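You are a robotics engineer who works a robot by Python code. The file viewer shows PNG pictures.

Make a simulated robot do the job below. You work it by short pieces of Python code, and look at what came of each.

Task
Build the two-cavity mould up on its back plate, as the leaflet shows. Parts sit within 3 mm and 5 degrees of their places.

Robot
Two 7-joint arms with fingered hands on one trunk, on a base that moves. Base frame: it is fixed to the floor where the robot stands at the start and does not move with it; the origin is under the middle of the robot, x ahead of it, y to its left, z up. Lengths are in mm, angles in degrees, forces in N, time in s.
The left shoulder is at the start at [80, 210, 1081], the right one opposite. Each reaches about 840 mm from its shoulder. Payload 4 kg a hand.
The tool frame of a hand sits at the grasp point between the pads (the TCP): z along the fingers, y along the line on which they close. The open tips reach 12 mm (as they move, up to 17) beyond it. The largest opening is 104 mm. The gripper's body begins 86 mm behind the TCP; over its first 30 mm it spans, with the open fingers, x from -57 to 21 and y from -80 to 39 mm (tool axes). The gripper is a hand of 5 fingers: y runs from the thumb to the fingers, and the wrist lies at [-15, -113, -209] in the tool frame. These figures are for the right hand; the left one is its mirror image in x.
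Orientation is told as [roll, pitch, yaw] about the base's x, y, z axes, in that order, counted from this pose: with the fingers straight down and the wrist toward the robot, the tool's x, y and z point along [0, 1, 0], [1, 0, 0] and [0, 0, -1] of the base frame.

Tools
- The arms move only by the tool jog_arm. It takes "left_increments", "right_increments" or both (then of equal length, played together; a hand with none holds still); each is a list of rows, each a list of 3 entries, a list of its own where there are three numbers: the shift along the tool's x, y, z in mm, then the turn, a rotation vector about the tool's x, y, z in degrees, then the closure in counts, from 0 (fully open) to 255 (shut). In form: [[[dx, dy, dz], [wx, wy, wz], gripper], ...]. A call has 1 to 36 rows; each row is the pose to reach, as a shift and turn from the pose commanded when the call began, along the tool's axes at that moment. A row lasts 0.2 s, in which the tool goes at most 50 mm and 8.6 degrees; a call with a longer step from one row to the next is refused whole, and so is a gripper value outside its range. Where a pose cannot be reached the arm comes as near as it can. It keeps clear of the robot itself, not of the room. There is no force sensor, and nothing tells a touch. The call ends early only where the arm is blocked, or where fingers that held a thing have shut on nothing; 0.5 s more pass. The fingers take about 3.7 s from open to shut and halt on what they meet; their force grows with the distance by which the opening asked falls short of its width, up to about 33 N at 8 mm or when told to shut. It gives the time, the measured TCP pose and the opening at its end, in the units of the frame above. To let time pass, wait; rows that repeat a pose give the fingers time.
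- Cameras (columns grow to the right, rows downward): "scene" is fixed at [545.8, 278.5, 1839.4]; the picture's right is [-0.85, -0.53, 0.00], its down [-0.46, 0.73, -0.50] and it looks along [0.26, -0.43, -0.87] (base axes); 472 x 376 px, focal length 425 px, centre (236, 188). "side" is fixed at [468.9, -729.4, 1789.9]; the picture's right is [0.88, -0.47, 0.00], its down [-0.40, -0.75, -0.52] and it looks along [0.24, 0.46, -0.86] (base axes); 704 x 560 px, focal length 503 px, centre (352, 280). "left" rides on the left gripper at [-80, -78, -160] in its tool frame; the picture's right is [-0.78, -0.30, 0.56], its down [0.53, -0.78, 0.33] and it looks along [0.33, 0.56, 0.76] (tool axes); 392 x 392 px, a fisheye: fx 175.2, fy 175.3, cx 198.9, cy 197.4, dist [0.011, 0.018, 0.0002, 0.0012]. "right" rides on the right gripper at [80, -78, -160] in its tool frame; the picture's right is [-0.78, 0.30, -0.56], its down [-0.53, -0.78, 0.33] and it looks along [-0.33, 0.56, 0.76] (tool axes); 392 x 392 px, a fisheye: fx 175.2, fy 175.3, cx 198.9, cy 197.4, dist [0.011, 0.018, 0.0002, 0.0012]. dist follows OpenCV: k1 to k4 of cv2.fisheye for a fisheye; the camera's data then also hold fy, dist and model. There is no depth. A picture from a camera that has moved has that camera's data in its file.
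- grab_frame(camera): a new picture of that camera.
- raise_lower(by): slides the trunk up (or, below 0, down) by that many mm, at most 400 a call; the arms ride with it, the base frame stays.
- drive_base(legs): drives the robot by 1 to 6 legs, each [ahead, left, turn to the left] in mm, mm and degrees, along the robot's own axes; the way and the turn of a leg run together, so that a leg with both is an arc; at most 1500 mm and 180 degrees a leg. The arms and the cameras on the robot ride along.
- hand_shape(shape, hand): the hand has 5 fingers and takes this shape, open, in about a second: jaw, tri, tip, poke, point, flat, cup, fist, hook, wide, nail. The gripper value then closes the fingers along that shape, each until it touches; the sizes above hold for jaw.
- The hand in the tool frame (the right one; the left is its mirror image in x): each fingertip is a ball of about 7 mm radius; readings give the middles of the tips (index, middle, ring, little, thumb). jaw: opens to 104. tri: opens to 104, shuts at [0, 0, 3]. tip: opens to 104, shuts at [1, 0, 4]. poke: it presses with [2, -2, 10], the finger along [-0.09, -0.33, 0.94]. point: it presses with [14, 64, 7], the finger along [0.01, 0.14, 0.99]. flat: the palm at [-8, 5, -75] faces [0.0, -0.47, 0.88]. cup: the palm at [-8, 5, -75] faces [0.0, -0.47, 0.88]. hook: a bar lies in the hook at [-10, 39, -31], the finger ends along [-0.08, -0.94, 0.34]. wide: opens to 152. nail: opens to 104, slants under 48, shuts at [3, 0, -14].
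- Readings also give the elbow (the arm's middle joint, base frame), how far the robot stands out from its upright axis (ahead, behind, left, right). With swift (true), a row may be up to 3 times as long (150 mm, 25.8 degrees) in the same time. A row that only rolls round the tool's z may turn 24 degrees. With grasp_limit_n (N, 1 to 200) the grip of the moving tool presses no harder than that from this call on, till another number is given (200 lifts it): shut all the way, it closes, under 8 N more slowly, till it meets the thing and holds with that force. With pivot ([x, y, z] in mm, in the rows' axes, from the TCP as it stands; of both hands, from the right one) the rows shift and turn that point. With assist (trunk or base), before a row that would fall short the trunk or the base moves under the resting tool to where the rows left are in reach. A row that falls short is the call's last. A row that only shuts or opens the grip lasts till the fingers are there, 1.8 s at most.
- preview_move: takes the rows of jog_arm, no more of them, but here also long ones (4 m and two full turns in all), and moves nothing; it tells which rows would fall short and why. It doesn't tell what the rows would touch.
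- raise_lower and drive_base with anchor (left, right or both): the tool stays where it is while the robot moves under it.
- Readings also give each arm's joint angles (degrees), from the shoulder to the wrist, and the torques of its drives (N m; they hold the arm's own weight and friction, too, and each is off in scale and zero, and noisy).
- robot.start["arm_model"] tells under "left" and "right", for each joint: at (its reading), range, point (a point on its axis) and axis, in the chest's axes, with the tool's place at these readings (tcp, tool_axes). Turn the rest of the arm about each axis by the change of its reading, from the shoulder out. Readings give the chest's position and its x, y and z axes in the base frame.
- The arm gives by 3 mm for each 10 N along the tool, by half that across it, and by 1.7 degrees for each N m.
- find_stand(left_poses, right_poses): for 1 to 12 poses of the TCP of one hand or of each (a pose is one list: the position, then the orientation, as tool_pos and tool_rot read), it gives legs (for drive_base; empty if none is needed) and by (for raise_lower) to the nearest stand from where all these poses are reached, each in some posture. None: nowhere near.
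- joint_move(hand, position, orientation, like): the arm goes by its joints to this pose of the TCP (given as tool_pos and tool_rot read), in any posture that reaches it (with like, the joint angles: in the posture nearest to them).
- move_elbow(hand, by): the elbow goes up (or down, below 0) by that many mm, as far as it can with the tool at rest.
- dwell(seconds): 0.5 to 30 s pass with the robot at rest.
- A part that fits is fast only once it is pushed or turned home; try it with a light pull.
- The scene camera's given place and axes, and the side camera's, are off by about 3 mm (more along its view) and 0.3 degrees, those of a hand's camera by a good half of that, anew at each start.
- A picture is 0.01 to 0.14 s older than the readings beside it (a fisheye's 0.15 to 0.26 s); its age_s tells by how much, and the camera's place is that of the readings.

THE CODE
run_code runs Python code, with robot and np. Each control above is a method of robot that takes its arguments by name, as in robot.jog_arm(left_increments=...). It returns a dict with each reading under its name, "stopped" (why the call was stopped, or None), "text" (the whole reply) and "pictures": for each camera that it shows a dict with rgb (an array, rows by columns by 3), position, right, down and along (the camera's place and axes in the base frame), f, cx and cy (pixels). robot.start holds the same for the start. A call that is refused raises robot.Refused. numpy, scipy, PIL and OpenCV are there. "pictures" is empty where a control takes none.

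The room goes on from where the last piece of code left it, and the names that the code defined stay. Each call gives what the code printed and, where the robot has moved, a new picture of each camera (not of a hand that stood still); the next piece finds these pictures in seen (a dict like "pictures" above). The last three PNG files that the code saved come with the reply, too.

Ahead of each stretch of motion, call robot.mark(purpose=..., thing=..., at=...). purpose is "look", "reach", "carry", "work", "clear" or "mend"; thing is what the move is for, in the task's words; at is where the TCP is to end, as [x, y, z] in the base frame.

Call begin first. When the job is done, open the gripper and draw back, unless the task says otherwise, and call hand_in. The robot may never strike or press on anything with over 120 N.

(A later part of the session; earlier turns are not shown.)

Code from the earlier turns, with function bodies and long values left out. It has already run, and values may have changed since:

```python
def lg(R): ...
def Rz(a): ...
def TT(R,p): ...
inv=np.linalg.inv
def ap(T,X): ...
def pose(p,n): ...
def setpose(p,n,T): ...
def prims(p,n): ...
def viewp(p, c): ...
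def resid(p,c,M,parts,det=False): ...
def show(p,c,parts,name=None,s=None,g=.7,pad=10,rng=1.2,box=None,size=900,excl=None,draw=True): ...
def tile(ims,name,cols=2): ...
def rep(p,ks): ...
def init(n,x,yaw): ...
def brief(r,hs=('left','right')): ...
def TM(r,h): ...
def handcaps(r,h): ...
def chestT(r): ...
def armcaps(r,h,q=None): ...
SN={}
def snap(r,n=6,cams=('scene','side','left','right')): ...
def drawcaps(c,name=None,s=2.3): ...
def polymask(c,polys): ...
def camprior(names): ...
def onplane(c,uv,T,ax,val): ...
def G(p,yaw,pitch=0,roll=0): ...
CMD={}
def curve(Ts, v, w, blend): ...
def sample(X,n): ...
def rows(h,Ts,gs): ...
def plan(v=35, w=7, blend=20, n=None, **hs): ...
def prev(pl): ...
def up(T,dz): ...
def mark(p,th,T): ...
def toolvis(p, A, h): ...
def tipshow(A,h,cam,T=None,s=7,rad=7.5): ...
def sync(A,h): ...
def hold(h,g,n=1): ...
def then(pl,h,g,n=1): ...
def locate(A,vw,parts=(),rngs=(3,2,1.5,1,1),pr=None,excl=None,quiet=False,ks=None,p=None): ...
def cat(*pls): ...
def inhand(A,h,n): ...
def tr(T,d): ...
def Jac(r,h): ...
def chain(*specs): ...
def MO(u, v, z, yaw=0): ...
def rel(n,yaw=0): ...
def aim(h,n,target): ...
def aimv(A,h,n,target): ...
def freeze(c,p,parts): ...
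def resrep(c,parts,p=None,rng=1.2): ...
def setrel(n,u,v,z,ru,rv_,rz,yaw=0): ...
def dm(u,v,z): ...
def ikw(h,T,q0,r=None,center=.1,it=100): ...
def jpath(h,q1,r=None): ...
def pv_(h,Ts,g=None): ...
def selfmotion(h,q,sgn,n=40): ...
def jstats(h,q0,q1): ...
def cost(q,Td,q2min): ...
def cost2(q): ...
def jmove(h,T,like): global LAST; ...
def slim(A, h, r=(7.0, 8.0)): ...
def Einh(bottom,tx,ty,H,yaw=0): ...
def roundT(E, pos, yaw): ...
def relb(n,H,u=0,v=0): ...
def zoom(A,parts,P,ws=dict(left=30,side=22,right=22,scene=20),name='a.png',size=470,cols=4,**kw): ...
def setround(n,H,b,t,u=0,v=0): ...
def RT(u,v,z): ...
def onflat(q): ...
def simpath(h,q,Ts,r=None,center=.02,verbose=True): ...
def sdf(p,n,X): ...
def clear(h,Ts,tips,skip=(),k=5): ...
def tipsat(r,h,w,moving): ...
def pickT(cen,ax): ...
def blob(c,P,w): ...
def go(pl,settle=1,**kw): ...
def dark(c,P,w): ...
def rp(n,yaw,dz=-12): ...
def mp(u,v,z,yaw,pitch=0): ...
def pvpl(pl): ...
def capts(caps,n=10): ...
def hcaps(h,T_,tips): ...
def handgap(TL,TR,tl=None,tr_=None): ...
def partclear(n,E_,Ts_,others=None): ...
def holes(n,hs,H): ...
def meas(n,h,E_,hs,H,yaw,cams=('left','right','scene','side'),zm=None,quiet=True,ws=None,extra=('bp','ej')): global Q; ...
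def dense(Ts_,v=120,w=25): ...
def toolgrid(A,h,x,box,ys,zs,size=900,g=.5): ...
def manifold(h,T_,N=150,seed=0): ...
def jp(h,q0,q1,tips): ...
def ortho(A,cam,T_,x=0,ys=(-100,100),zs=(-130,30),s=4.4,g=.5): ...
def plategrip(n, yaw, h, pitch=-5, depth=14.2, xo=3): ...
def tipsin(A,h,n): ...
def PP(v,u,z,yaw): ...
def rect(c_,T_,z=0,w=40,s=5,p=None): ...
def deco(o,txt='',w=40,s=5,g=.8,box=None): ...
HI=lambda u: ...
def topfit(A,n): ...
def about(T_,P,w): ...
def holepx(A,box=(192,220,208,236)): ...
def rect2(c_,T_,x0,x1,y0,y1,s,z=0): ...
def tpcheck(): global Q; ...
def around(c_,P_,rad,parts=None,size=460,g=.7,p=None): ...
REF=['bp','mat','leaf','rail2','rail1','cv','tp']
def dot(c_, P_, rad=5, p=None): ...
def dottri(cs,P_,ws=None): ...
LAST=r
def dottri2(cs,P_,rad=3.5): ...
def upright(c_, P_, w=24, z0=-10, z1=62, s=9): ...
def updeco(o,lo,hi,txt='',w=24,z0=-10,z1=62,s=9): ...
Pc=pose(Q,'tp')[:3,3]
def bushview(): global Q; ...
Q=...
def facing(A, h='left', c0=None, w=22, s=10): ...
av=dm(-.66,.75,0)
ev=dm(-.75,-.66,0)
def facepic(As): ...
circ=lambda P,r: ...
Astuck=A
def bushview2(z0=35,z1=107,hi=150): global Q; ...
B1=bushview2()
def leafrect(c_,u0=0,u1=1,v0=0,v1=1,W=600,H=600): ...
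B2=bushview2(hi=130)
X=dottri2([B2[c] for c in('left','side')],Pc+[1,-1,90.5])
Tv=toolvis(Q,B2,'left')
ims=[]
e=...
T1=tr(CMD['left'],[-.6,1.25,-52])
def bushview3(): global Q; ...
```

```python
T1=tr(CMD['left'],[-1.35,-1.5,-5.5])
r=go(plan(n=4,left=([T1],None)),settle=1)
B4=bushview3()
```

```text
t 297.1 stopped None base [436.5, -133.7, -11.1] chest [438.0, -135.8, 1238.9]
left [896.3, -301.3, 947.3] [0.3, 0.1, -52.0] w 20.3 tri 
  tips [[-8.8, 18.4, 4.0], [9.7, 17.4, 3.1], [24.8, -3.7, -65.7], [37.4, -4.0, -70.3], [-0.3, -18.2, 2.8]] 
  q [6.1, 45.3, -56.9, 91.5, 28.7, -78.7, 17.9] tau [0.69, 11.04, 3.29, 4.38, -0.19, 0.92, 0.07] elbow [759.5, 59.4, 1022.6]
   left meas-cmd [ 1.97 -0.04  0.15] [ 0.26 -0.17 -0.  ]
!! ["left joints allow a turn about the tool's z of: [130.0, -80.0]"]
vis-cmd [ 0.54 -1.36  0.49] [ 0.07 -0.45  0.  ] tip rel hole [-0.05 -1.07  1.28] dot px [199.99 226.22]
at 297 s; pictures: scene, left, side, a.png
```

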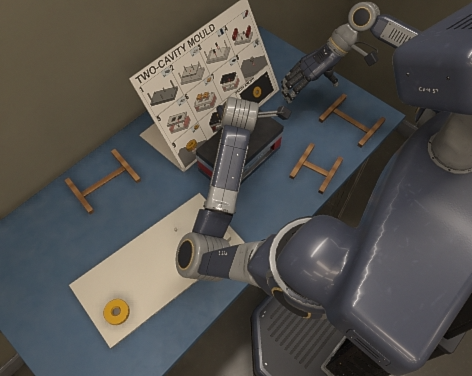

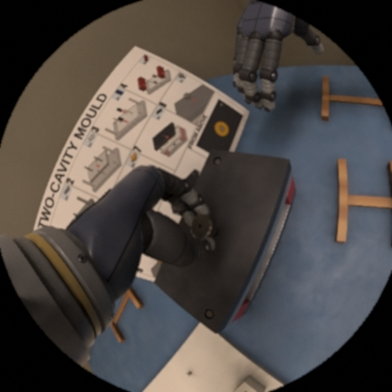

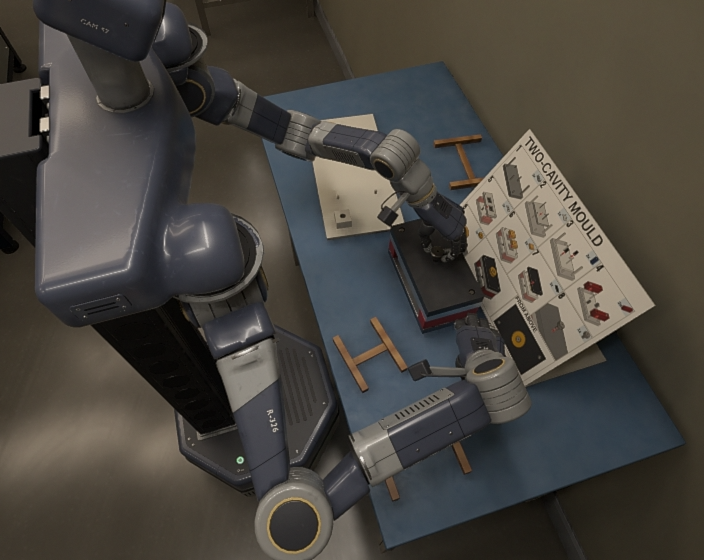

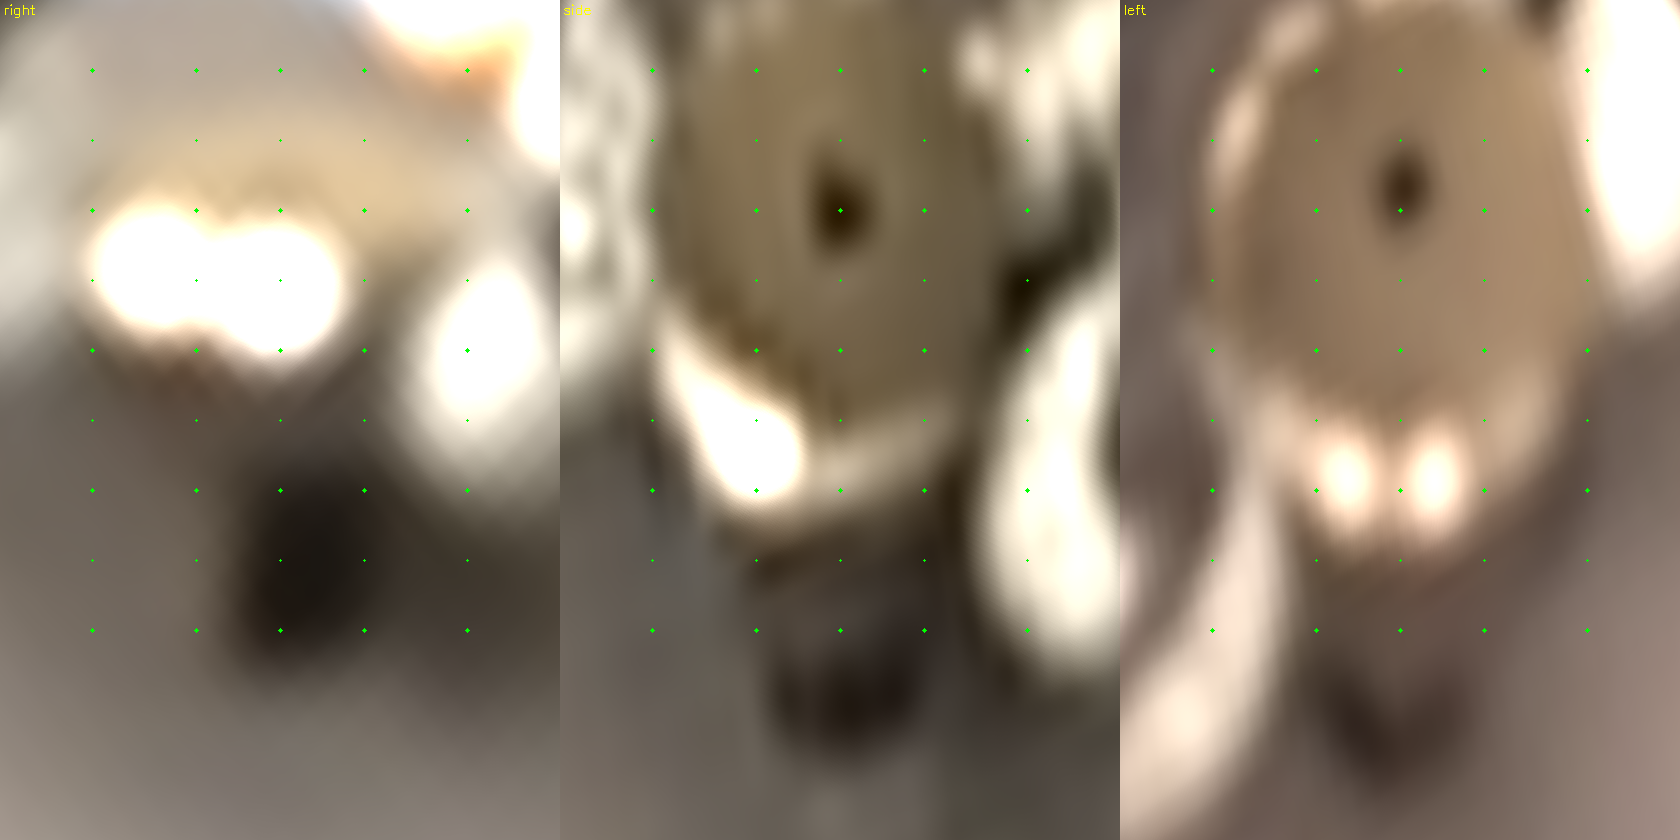

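```python
T1=tr(CMD['left'],[0,.15,-3.5])
r=go(plan(n=3,left=([T1],None)),settle=0)
B5=bushview3()
```

```text
t 298.0 stopped None base [436.5, -133.7, -11.1] chest [438.1, -135.8, 1238.9]
left [895.2, -301.7, 943.3] [0.2, 0.1, -52.0] w 20.3 tri 
  tips [[-8.8, 18.4, 4.0], [8.5, 16.8, 5.1], [24.8, -3.7, -65.7], [37.4, -4.0, -70.3], [-0.3, -18.2, 2.8]] 
  q [6.3, 44.8, -57.1, 91.4, 28.4, -78.3, 17.7] tau [0.28, 11.77, 3.54, 4.34, -0.09, 1.03, 0.09] elbow [759.7, 58.4, 1019.6]
   left meas-cmd [ 0.87 -0.59 -0.35] [ 0.2 -0.1 -0. ]
!! ["left joints allow a turn about the tool's z of: [130.0, -80.0]"]
vis-cmd [ 0.03 -0.6  -0.22] [ 0.06 -0.42 -0.01] tip rel hole [-0.57 -0.16 -2.93] dot px [200.03 225.77]
at 298 s; pictures: scene, left, side, a.png
```

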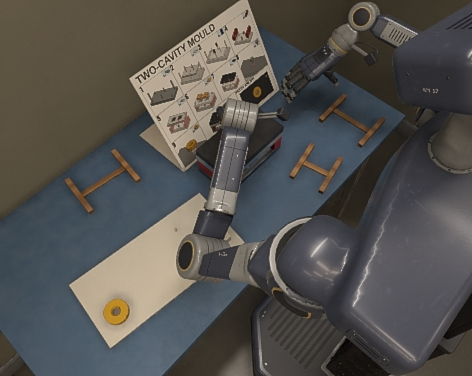

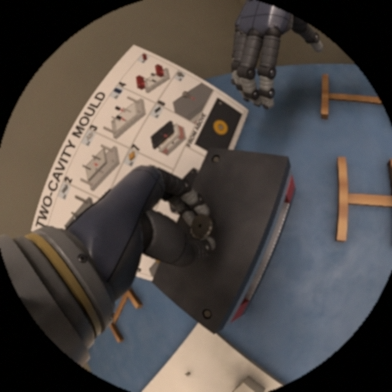

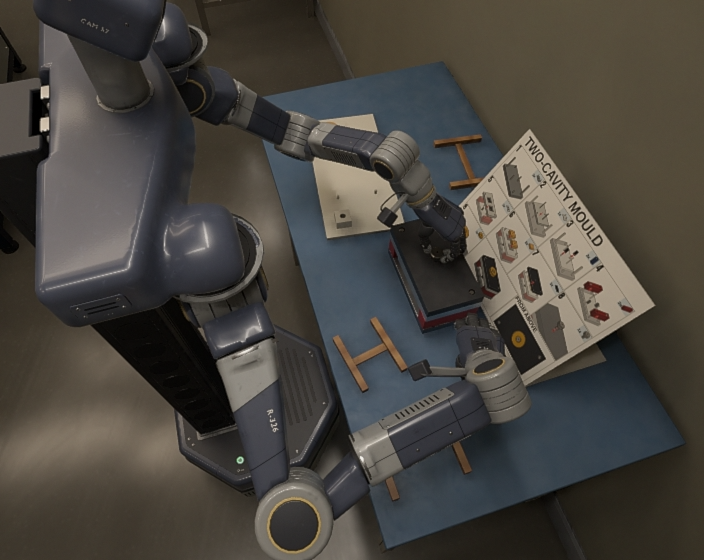

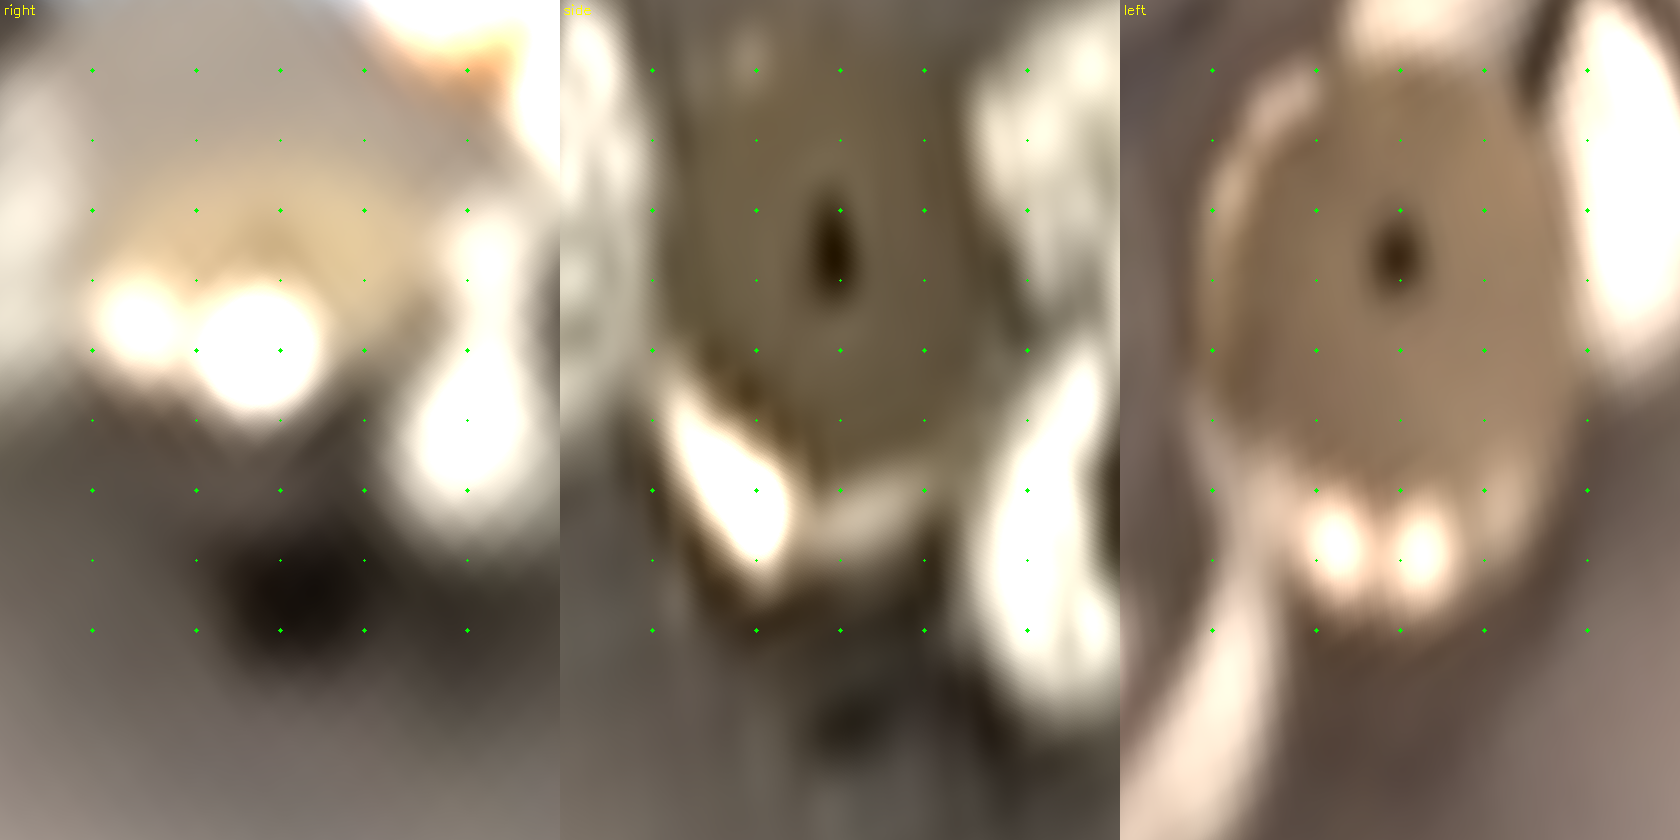

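```python
T1=tr(CMD['left'],[.4,-.2,-6.5])
r=go(plan(n=4,left=([T1],None)),settle=0)
S_=snap(r,cams=('left',)); d_=holepx(S_,(195,220,206,231)); print(d_)
if np.linalg.norm(d_-[200,225.8])<1.1:
    mark('clear','bush',up(T1,60))
    r=go(hold('left',150,1),settle=0)
B6=bushview3()
```

```text
t 299.0 stopped None base [436.5, -133.6, -11.1] chest [437.9, -135.5, 1238.9]
left [896.4, -301.4, 936.6] [0.3, 0.1, -52.0] w 20.4 tri 
  tips [[-8.8, 18.4, 4.0], [9.1, 16.3, 3.5], [24.8, -3.7, -65.7], [37.4, -4.0, -70.3], [-0.3, -18.2, 2.8]] 
  q [6.2, 44.3, -57.3, 90.7, 28.0, -77.3, 17.4] tau [0.27, 10.89, 3.14, 4.65, -0.08, 1.21, 0.09] elbow [757.3, 54.4, 1017.2]
   left meas-cmd [ 1.67 -0.09 -0.55] [ 0.26 -0.17 -0.  ]
!! ["left joints allow a turn about the tool's z of: [130.0, -80.0]"]
[200.19 225.98]
t 300.7 stopped None base [436.5, -133.7, -11.1] chest [437.9, -135.9, 1238.9]
left [896.4, -301.9, 936.8] [0.2, 0.1, -52.0] w 41.9 tri 
  tips [[-9.3, 27.7, 4.1], [9.8, 28.7, 4.3], [25.8, -6.6, -54.8], [36.8, -8.7, -61.4], [-1.1, -29.7, 3.2]] 
  q [6.2, 44.3, -57.3, 90.7, 28.0, -77.3, 17.4] tau [0.94, 11.07, 3.21, 4.66, -0.14, 0.78, 0.03] elbow [757.3, 54.4, 1017.2]
   left meas-cmd [ 1.67 -0.59 -0.35] [ 0.2 -0.1 -0. ]
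!! ["left joints allow a turn about the tool's z of: [130.0, -80.0]"]
vis-cmd [ 0.74 -1.9   0.07] [ 0.08 -0.4   0.01] tip rel hole [ 0.53 -1.65 -9.14] dot px [197.78 223.02]
at 301 s; pictures: scene, left, side, a.png
```

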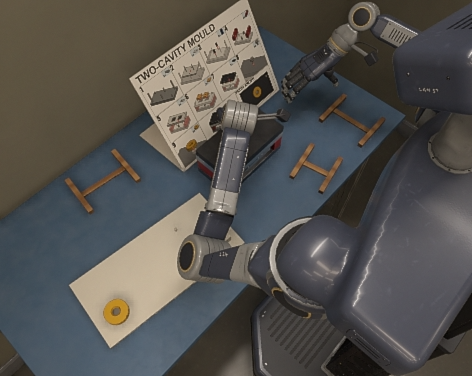

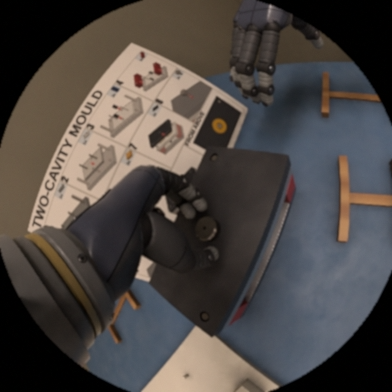

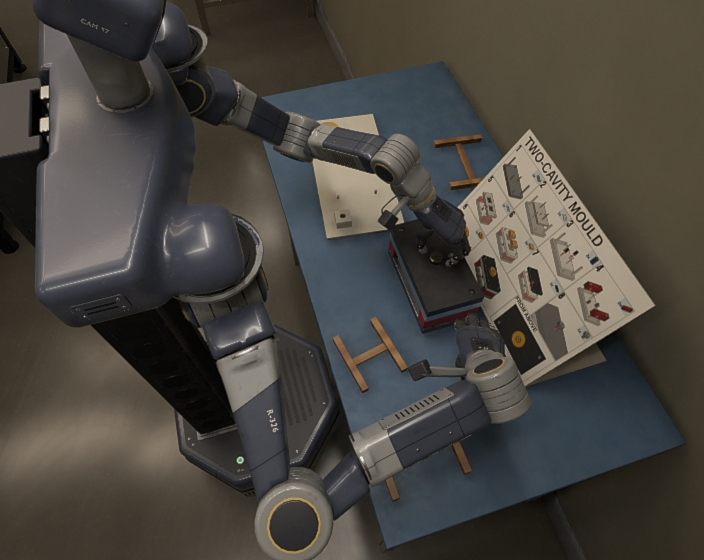

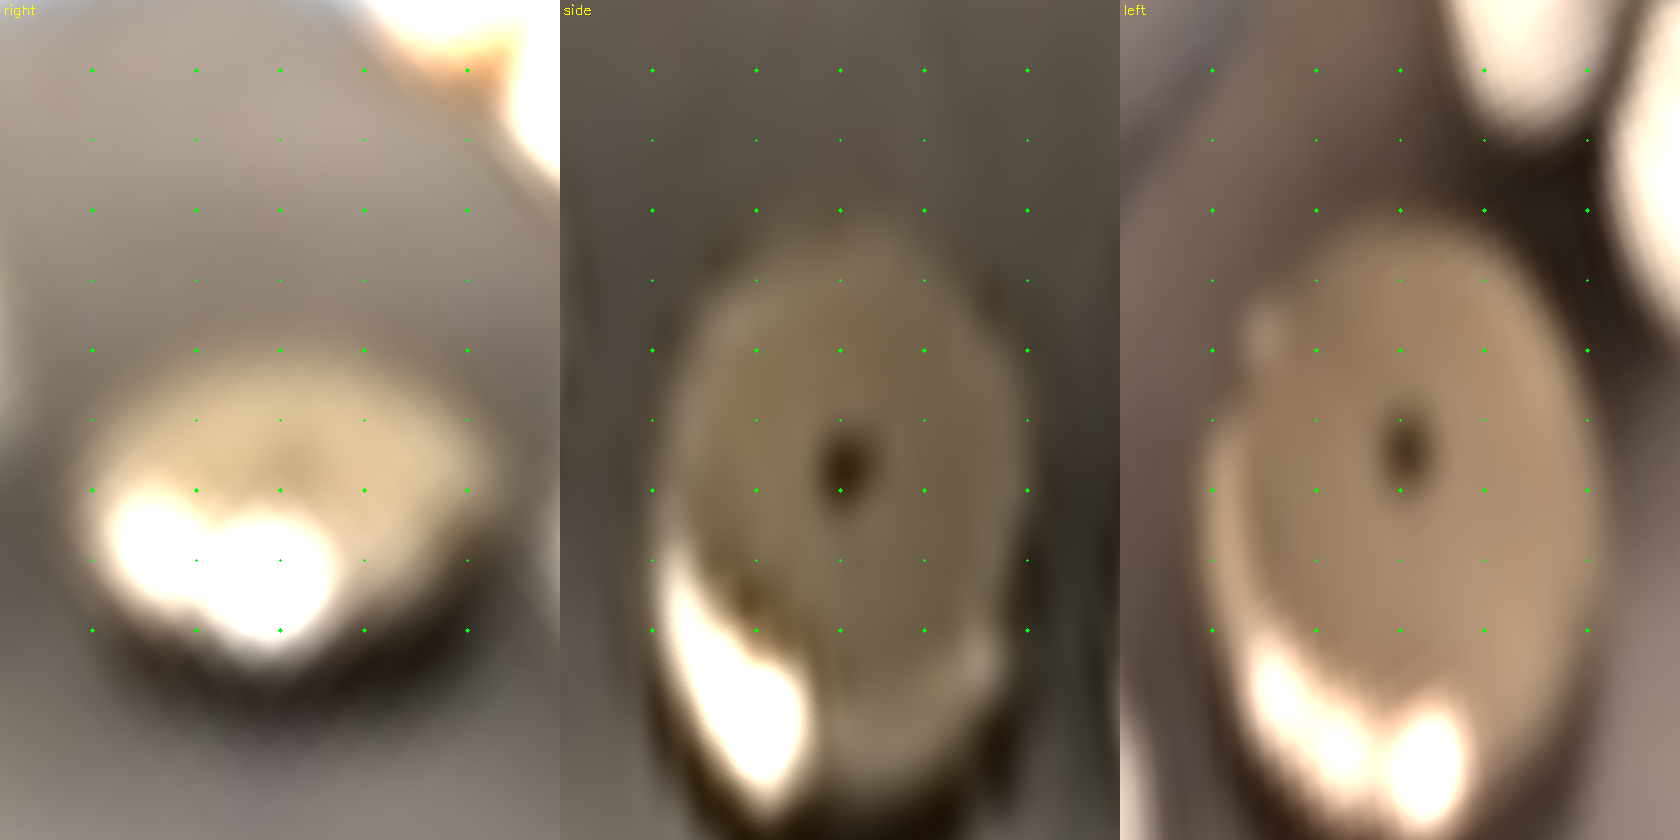

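```python
X=dottri2([B6[c] for c in('left','side')],Pc+[0,0,12]); print(X-Pc)
setpose(Q,'bush',TT(pose(Q,'tp')[:3,:3],Pc+[0,0,12.2])); print(pose(Q,'ring'),pose(Q,'mat')[:3,3])
Pr=pose(Q,'ring')[:3,3]
Tg=G([Pr[0],Pr[1],843.2],-52)@TT(np.eye(3),[0,-.7,0])
pl=plan(v=32,w=6,blend=30,left=([up(CMD['left'],62),tr(up(Tg,100),[0,-90,0]),up(Tg,50),up(Tg,9)],[(0,150),(.2,150),(.65,72),(1,72)])); print(len(pl['left'][0]),pvpl(pl))
```

```text
dot [ 894.03 -304.16  933.98] res [0.13, 0.26]
[ 0.1  -0.58 12.33]
[[  1.     0.     0.   908.98]
 [  0.     1.     0.   224.12]
 [  0.     0.     1.   844.39]
 [  0.     0.     0.     1.  ]] [899.6   73.34 829.17]
23 every row is in reach
at 301 s; pictures: scene, side
```

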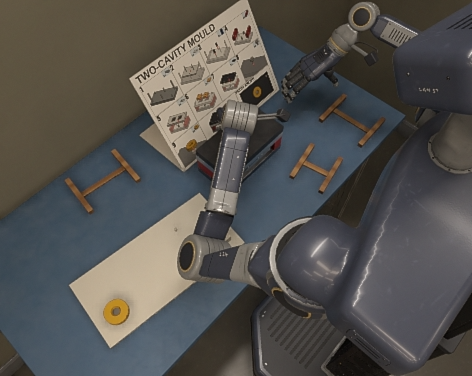

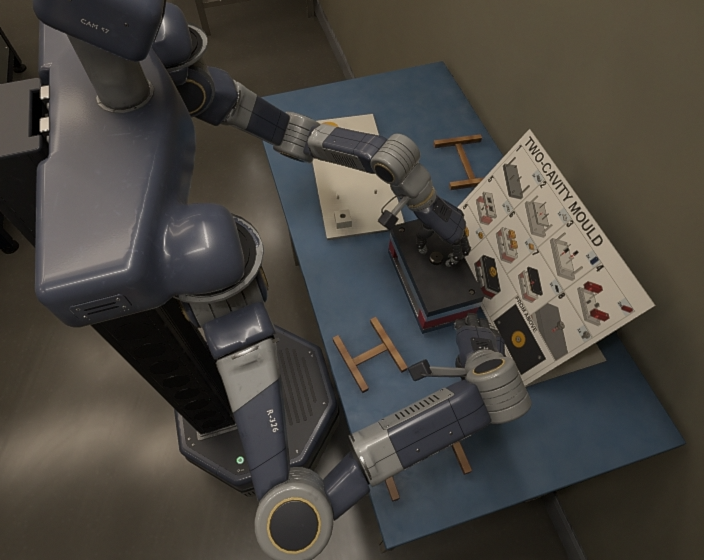

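```python
clear('left',pl['left'][0][:8],LAST['left_fingertips'],k=6)
tips=np.array(LAST['left_fingertips']); tips[:2,1]=44; tips[4,1]=-44
clear('left',pl['left'][0][8:],tips.tolist(),k=8)
print(np.array([T[:3,3] for T in pl['left'][0]]).round(0).tolist())
```

```text
bush/idxD 6@0  bush/midD 8@0  bush/thD 9@0  tp/thD 9@0  tp/midD 9@0  tp/idxD 10@0
ring/thD 7@14  ring/idxD 7@14  ring/midD 7@14  mat/midD 9@14  mat/thD 9@14  mat/idxD 9@14  table/midD 15@14  table/thD 16@14
[[895.0, -301.0, 945.0], [895.0, -299.0, 965.0], [895.0, -290.0, 985.0], [896.0, -270.0, 992.0], [897.0, -242.0, 991.0], [898.0, -211.0, 988.0], [899.0, -181.0, 984.0], [900.0, -150.0, 980.0], [900.0, -119.0, 976.0], [901.0, -89.0, 972.0], [902.0, -58.0, 968.0], [903.0, -27.0, 964.0], [904.0, 3.0, 960.0], [905.0, 34.0, 956.0], [906.0, 64.0, 952.0], [907.0, 95.0, 948.0], [908.0, 125.0, 941.0], [908.0, 153.0, 931.0], [909.0, 180.0, 917.0], [909.0, 204.0, 900.0], [909.0, 218.0, 878.0], [909.0, 223.0, 859.0], [909.0, 225.0, 852.0]]
at 301 s; pictures: none, as the robot has not moved
```

```python
mark('reach','ring',Tg)
r=go(pl,settle=1)
C1=snap(r); slim(C1,'left')
Q=locate(C1,{'left':REF+['blk','ring'],'scene':['mat','ring']},['ring'],ks='x y',rngs=(4,3,2,1.5,1,1)); E=inhand(C1,'left','ring'); tipsin(C1,'left','ring')
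Pr=pose(Q,'ring')[:3,3]
tile([around(C1[c_],Pr-[0,0,6],55,pa,size=450,g=.7) for pa in(None,['ring']) for c_ in('left','scene','side')],'a.png',3)
```

```text
t 306.6 stopped None base [436.5, -133.7, -11.1] chest [438.3, -134.2, 1240.7]
left [909.3, 223.4, 853.4] [0.1, 0.0, -52.0] w 77.8 tri 
  tips [[-8.8, 44.2, 3.4], [8.9, 43.9, 3.8], [25.8, -6.6, -54.8], [36.8, -8.7, -61.4], [0.3, -45.0, 4.5]] 
  q [81.6, 31.4, -42.9, 79.9, 57.8, -93.9, -73.6] tau [0.5, 9.64, 2.06, 5.47, 0.86, 0.18, 0.09] elbow [589.5, 195.9, 978.8]
   left meas-cmd [ 0.75 -1.27  1.2 ] [ 0.06 -0.08 -0.  ]
!! ["left joints allow a turn about the tool's z of: [130.0, -160.0]"]
fit n [973, 480] rms px [0.173, 0.215]
  ring [909.23 223.2  844.39   0.     0.     0.  ] sd [0.08 0.1  0.   0.   0.   0.  ]
  L123 [ 2.47  0.8  -0.36  0.01  0.1   0.  ] sd [0.13 0.17 0.13 0.01 0.03 0.03]
  tool left [908.25 223.38 852.89] [  0.12  -0.14 -51.98] vis-cmd [-0.3  -1.29  0.69] [-0.03 -0.18  0.02]
in hand ring [0.64 0.73 8.51] tilt [0.12 0.14] xdir 38.02
tips in ring [[19.3, -40.1, 5.2], [33.1, -28.9, 4.8], [15.1, 21.3, 63.3], [22.5, 29.7, 70.0], [-28.4, 35.8, 3.9]]
at 307 s; pictures: scene, left, side, a.png
```

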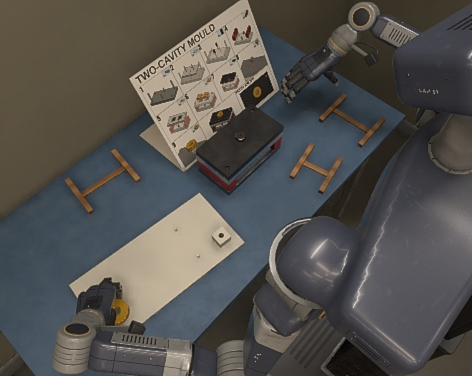

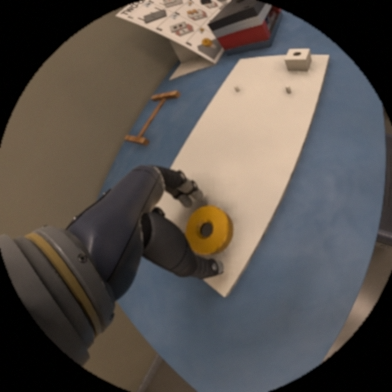

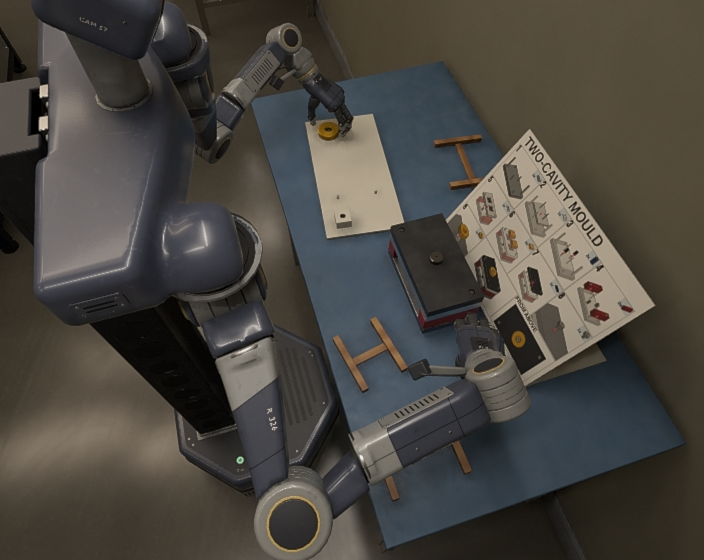

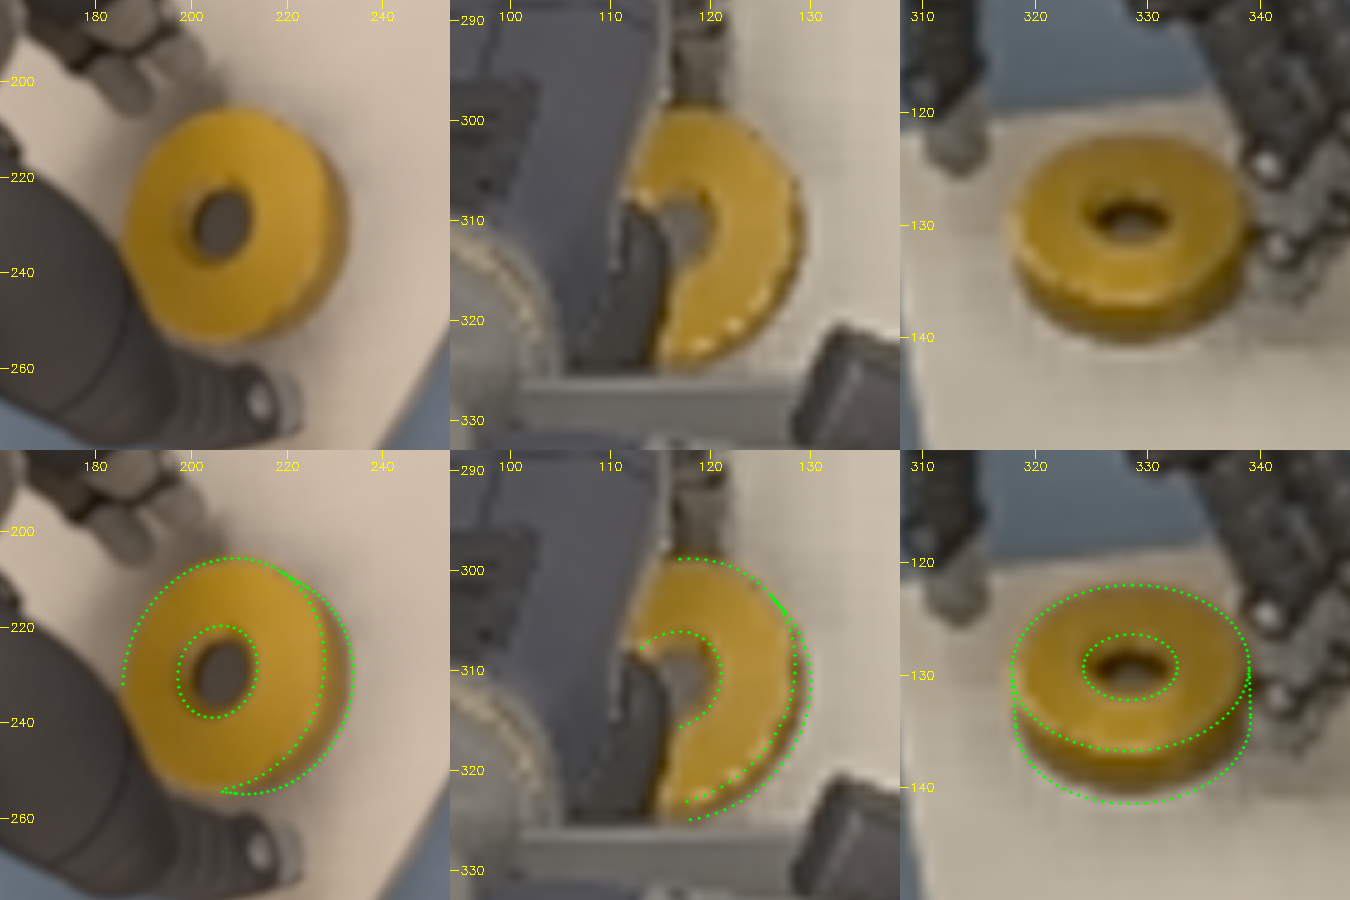

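```python
print(prims(Q,'ring'),prims(Q,'bush'),[(k,round(v,2)) for k,v in Q.items() if k.startswith(('ring','bush','ri.','bu.'))])
T1=CMD['left']@TT(np.eye(3),[.5,0,9.4])
r=go(plan(n=4,left=([T1],[(0,72),(1,100)])),settle=0,grasp_limit_n=12)
r=go({'left':([T1,T1],[135,160])},settle=0)
C2=snap(r); slim(C2,'left')
Q=locate(C2,{'left':REF+['blk','ring'],'scene':['mat','ring'],'side':['mat','ring']},['ring'],ks='x y',rngs=(4,3,2,1.5,1,1)); E=inhand(C2,'left','ring'); tipsin(C2,'left','ring')
Pr=pose(Q,'ring')[:3,3]
tile([around(C2[c_],Pr-[0,0,6],55,pa,size=450,g=.7) for pa in(None,['ring']) for c_ in('left','scene','side')],'a.png',3)
```

```text
[('cyl', 'c', 0, 0, np.float64(-16.515552434497522), 0, np.float64(28.34441440705395)), ('hole', 'h', 0, 0, 0, np.float64(11.24244672744142))] [('cyl', 'c', 0, 0, -12.4, 0, 13.4), ('cyl', 'sh', 0, 0, -32.4, -12.4, 6)] [('bush_H', 12.4), ('bush_r', 13.4), ('bush_sh', 20), ('bush_sr', 6), ('ring_H', np.float64(16.52)), ('ring_r', np.float64(28.34)), ('ring_hr', np.float64(11.24)), ('bush.x', np.float64(893.93)), ('bush.y', np.float64(-303.58)), ('bush.z', np.float64(933.85)), ('bush.yaw', np.float64(78.79)), ('bush.rx', np.float64(0.26)), ('bush.ry', np.float64(0.04)), ('ring.x', np.float64(909.23)), ('ring.y', np.float64(223.2)), ('ring.z', np.float64(844.39)), ('ring.yaw', np.float64(0.0)), ('ring.rx', np.float64(0.0)), ('ring.ry', np.float64(0.0))]
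t 307.8 stopped None base [436.5, -133.7, -11.1] chest [438.3, -134.1, 1240.7]
left [910.9, 222.8, 843.0] [0.0, 0.0, -52.0] w 63.4 tri 
  tips [[-9.1, 37.2, 3.4], [8.7, 37.5, 3.8], [24.8, -7.4, -56.0], [36.4, -7.7, -63.3], [0.5, -37.7, 4.5]] 
  q [81.5, 30.9, -43.0, 78.5, 57.4, -92.7, -74.9] tau [0.36, 9.94, 1.91, 5.11, 0.89, 0.22, 0.01] elbow [590.9, 196.9, 973.5]
   left meas-cmd [ 1.96 -2.18  0.2 ] [ 0.  0. -0.]
!! ["left joints allow a turn about the tool's z of: [130.0, -160.0]"]
t 309.1 stopped None base [436.5, -133.7, -11.1] chest [438.4, -134.2, 1240.7]
left [910.9, 222.8, 843.2] [0.1, 0.0, -52.0] w 49.2 tri 
  tips [[-9.7, 31.4, 4.5], [8.9, 30.7, 4.3], [25.6, -7.3, -61.1], [35.3, -7.4, -66.8], [0.2, -34.2, 3.2]] 
  q [81.5, 30.9, -43.0, 78.5, 57.3, -92.8, -74.9] tau [0.73, 9.74, 1.83, 5.26, 0.83, 0.23, 0.02] elbow [590.9, 196.9, 973.5]
   left meas-cmd [ 1.96 -2.18  0.4 ] [ 0.06 -0.08 -0.  ]
!! ["left joints allow a turn about the tool's z of: [130.0, -160.0]"]
fit n [892, 478, 555] rms px [0.195, 0.202, 0.219]
  ring [909.34 223.11 844.39   0.     0.     0.  ] sd [0.08 0.1  0.   0.   0.   0.  ]
  L124 [ 1.02 -0.39  0.06 -0.05  0.14 -0.09] sd [0.12 0.17 0.13 0.01 0.03 0.03]
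  tool left [909.3  223.57 843.54] [  0.12  -0.19 -51.99] vis-cmd [ 0.35 -1.41  0.74] [-0.07 -0.21  0.01]
in hand ring [-0.25  0.39 -0.84] tilt [0.12 0.19] xdir 38.01
tips in ring [[11.7, -30.3, -5.3], [25.9, -18.3, -5.0], [15.4, 22.1, 60.3], [23.0, 28.1, 66.0], [-20.9, 27.5, -4.2]]
at 309 s; pictures: scene, left, side, a.png
```

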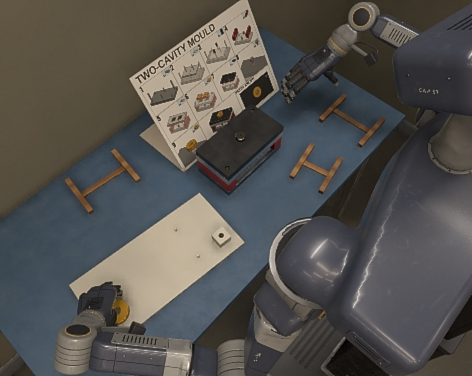

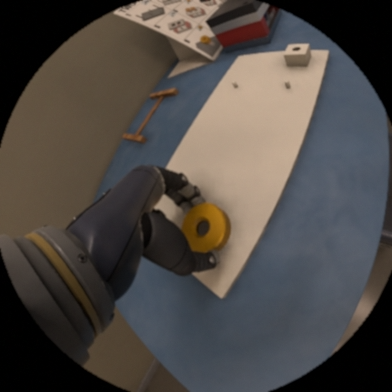

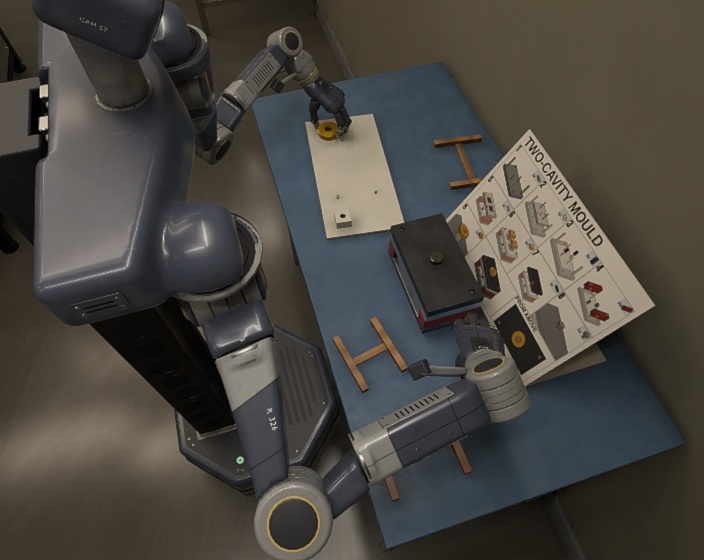

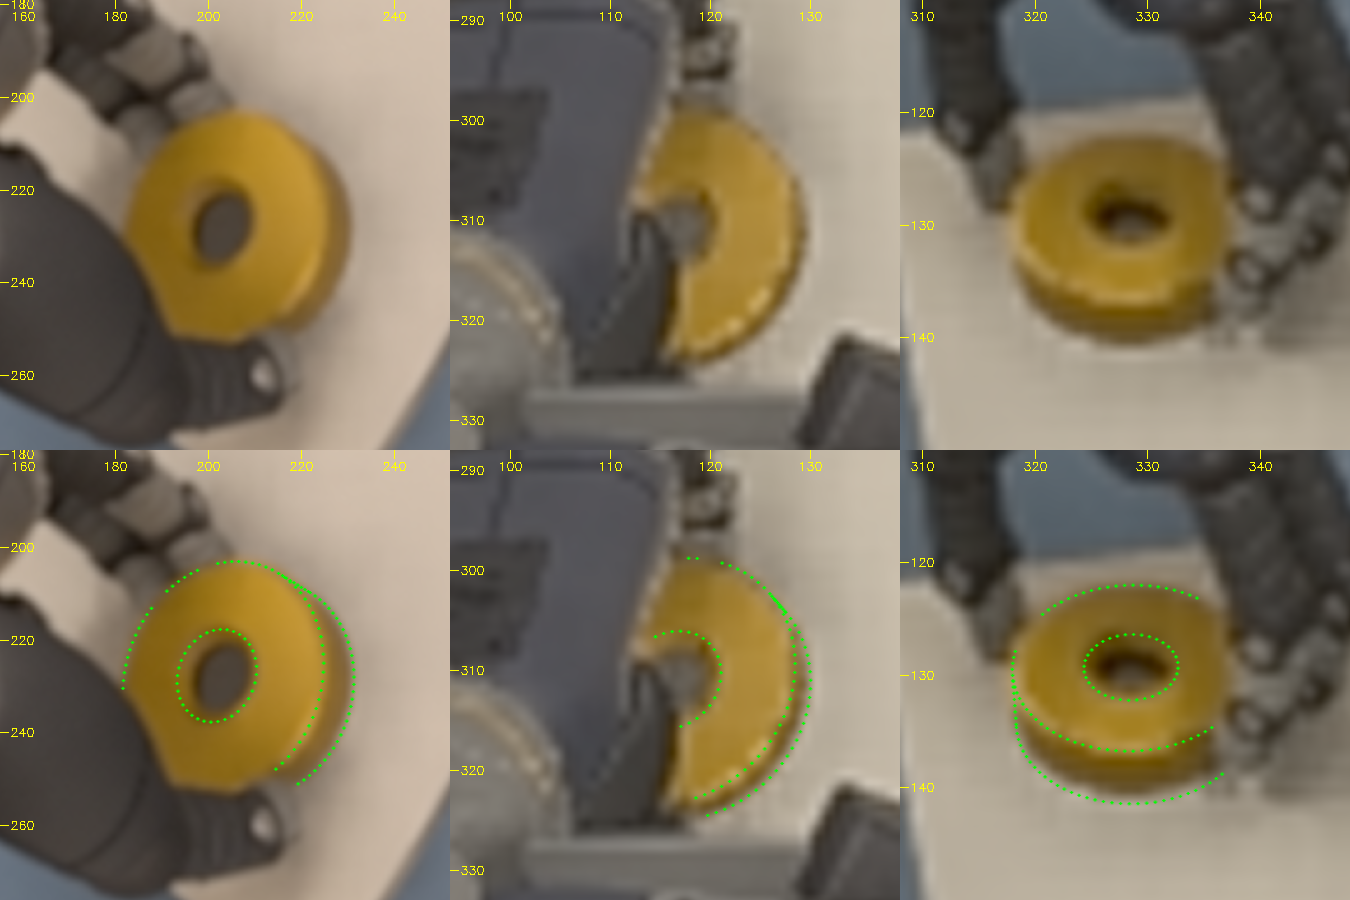

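```python
Er=E.copy(); Q['ring_H']=15.4
Tfin=G(Pc+[0,0,14.7],-52)@TT(np.eye(3),[.25,-.4,0])
mark('carry','ring',Tfin)
r=go(plan(n=5,left=([up(CMD['left'],26)],None)),settle=0)
C3=snap(r); slim(C3,'left')
Q=locate(C3,{'left':REF+['blk']},[],rngs=(4,3,2,1.5,1,1),quiet=True); setpose(Q,'ring',toolvis(Q,C3,'left')@Er)
Q=locate(C3,{'left':REF+['blk','ring'],'scene':['mat','ring'],'side':['mat','ring']},['ring'],rngs=(3,2,1.5,1,1)); E=inhand(C3,'left','ring')
Pr=pose(Q,'ring')[:3,3]
tile([around(C3[c_],Pr-[0,0,6],55,pa,size=450,g=.7) for pa in(None,['ring']) for c_ in('left','scene','side')],'a.png',3)
Thov=tr(Tfin,[-.5,1.3,20])
pl=plan(v=27,w=6,blend=30,left=([tr(CMD['left'],[0,-15,45]),tr(CMD['left'],[-3,-150,100]),tr(Thov,[0,25,40]),up(Thov,22),Thov],None)); print(len(pl['left'][0]),pvpl(pl))
partclear('ring',E,pl['left'][0])
```

```text
t 310.6 stopped None base [436.5, -133.7, -11.1] chest [438.4, -134.0, 1240.9]
left [910.6, 223.8, 868.1] [0.1, 0.0, -52.0] w 49.3 tri 
  tips [[-9.7, 31.4, 4.5], [8.9, 30.7, 4.3], [24.9, -3.4, -65.6], [37.2, -6.2, -71.0], [0.6, -33.7, 3.3]] 
  q [81.8, 33.1, -43.3, 81.3, 59.2, -95.2, -71.4] tau [0.7, 9.54, 2.16, 5.4, 0.88, 0.24, 0.12] elbow [590.7, 206.4, 981.3]
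   left meas-cmd [ 1.66 -1.18 -0.7 ] [ 0.06 -0.08 -0.  ]
!! ["left joints allow a turn about the tool's z of: [130.0, -160.0]"]
fit n [1030, 470, 541] rms px [0.156, 0.235, 0.187]
  ring [908.86 223.78 870.94   0.05   1.01  -1.44] sd [0.13 0.1  0.2  0.   0.45 0.33]
  L125 [ 1.2   1.39 -1.17 -0.14  0.01 -0.05] sd [0.13 0.18 0.14 0.01 0.03 0.03]
  tool left [909.55 224.18 868.87] [  0.09  -0.14 -51.97] vis-cmd [ 0.61 -0.8   0.07] [-0.05 -0.15  0.03]
in hand ring [-0.79 -0.11 -2.07] tilt [-1.67  0.04] xdir 37.99
25 every row is in reach
mat 31 | mat 47 | mat 66 | mat 80 | mat 91 | mat 101 | mat 111 | mat 119 | mat 125 | mat 128 | blk 128 | blk 123 | blk 122 | tp 102 | tp 81 | tp 63 | tp 53 | tp 52 | tp 54 | tp 56 | bush 45 | bush 39 | bush 27 | bush 14 | bush 9
at 311 s; pictures: scene, left, side, a.png
```

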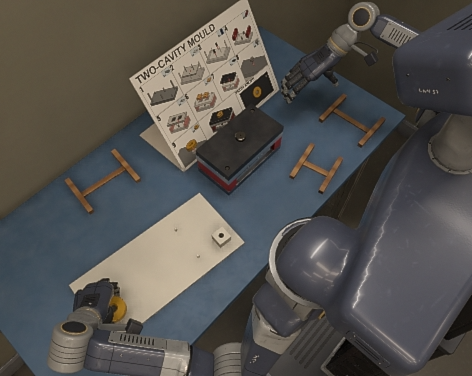

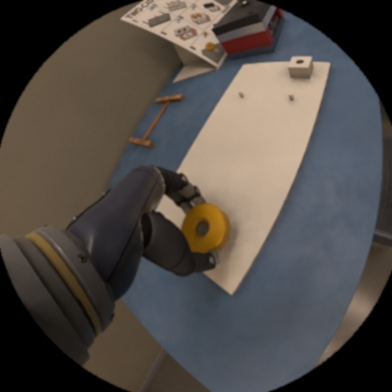

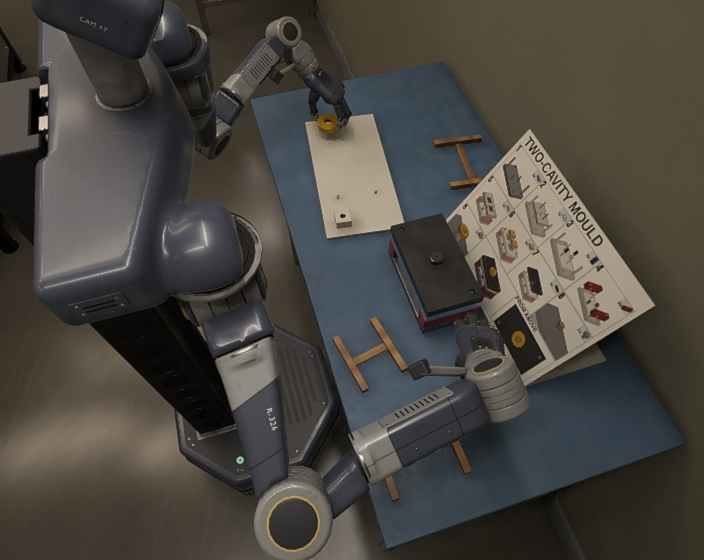

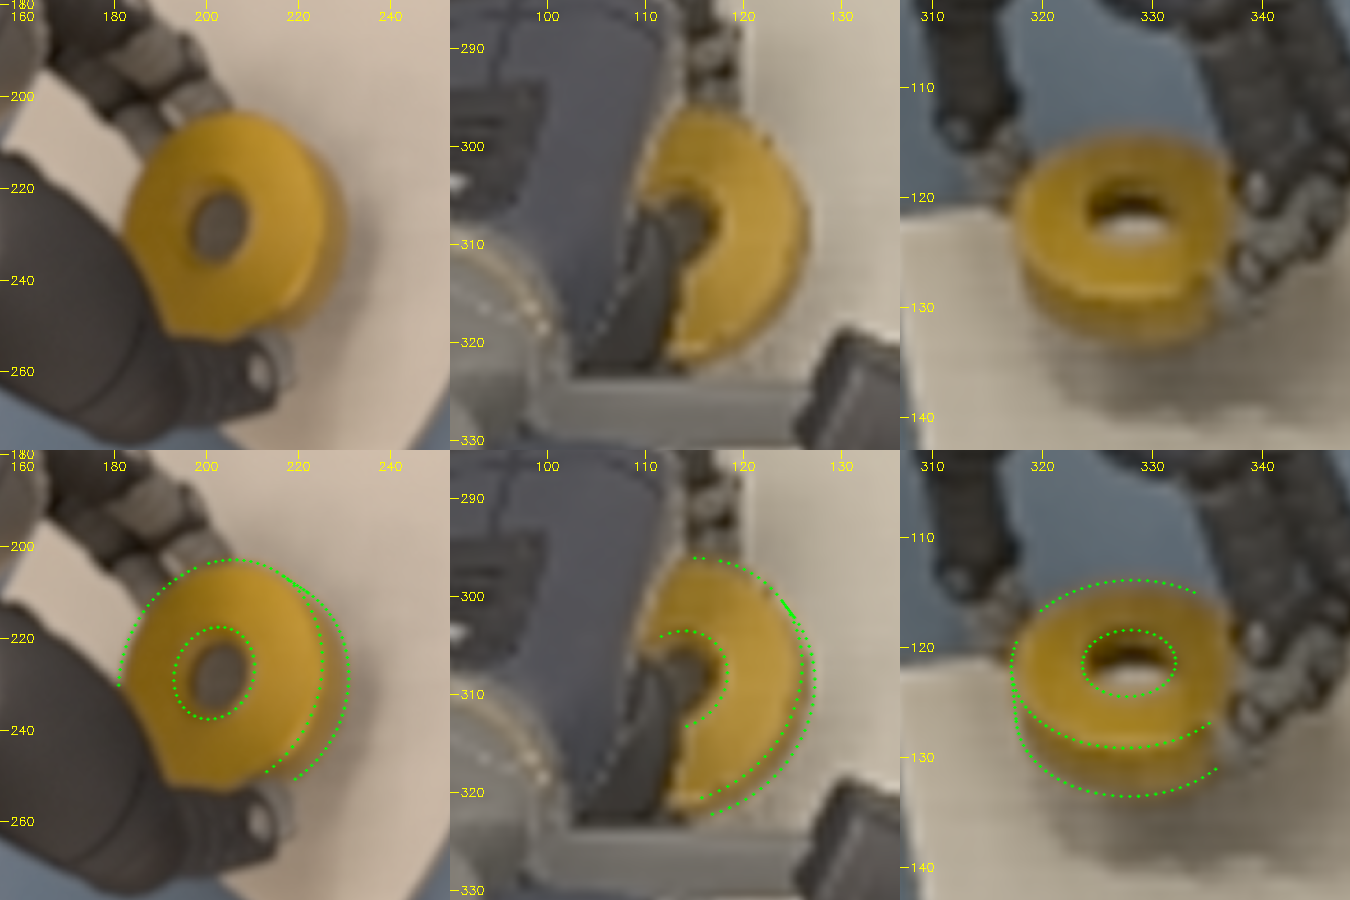

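```python
r=go(pl,settle=1)
def ringview(E_,ks='x y z rx ry'):
    global Q
    A=snap(LAST,n=16); slim(A,'left')
    Q=locate(A,{'left':REF,'right':REF},[],rngs=(4,3,2,1.5,1,1),quiet=True,excl='tp:c'); setpose(Q,'ring',toolvis(Q,A,'left')@E_)
    Q=locate(A,{'left':REF+['ring'],'right':REF+['ring'],'side':['ring']},['ring'],rngs=(3,2,1.5,1,1),excl='tp:c',ks=ks); E_=inhand(A,'left','ring')
    T_=pose(Q,'ring'); print('top rel',T_[:3,3]-Pc,'bottom rel',ap(T_,[0,0,-15.4])-Pc)
    tile([around(A[c_],T_[:3,3]-[0,0,10],48,pa,size=500,g=.6) for pa in(None,['ring','bush']) for c_ in('left','right','side')],'a.png',3); return A,E_
C4,E4=ringview(E)
```

```text
t 316.6 stopped None base [436.5, -133.7, -11.1] chest [438.5, -134.8, 1239.6]
left [896.0, -305.2, 955.1] [0.1, 0.0, -52.0] w 49.0 tri 
  tips [[-9.3, 32.4, 4.1], [8.6, 31.8, 3.2], [24.9, -3.4, -65.6], [37.2, -6.2, -71.0], [0.3, -32.5, 3.1]] 
  q [5.4, 47.1, -57.0, 91.3, 29.8, -79.4, 19.0] tau [1.33, 11.39, 3.33, 4.68, -0.24, 0.79, 0.01] elbow [766.7, 54.1, 1030.9]
   left meas-cmd [ 2.61 -3.39 -1.25] [ 0.06 -0.08  0.  ]
!! ["left joints allow a turn about the tool's z of: [130.0, -80.0]"]
fit n [934, 1336, 151] rms px [0.192, 0.18, 0.257]
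  ring [ 894.05 -307.11  957.01   -0.01    0.74   -1.24] sd [0.09 0.09 0.13 0.   0.28 0.22]
  L126 [ 1.03 -1.72 -0.34  0.09  0.14 -0.24] sd [0.12 0.15 0.06 0.01 0.02 0.02]
  R126 [ 0.65 -0.15  0.62 -0.02  0.05 -0.13] sd [0.17 0.13 0.19 0.02 0.02 0.03]
  tool left [ 894.49 -306.71  955.76] [  0.26  -0.18 -52.03] vis-cmd [ 1.11 -4.9  -0.59] [ 0.02 -0.31 -0.03]
  tool right [ 796.27 -524.68  944.18] [ 0.16 -0.19 54.14] vis-cmd [ 1.27  0.32 -0.82] [0.25 0.02 0.14]
in hand ring [-0.59  0.05 -1.25] tilt [-1.17 -0.  ] xdir 37.99
top rel [ 0.12 -3.53 35.36] bottom rel [ 0.45 -3.33 19.97]
at 317 s; pictures: scene, left, side, a.png
```

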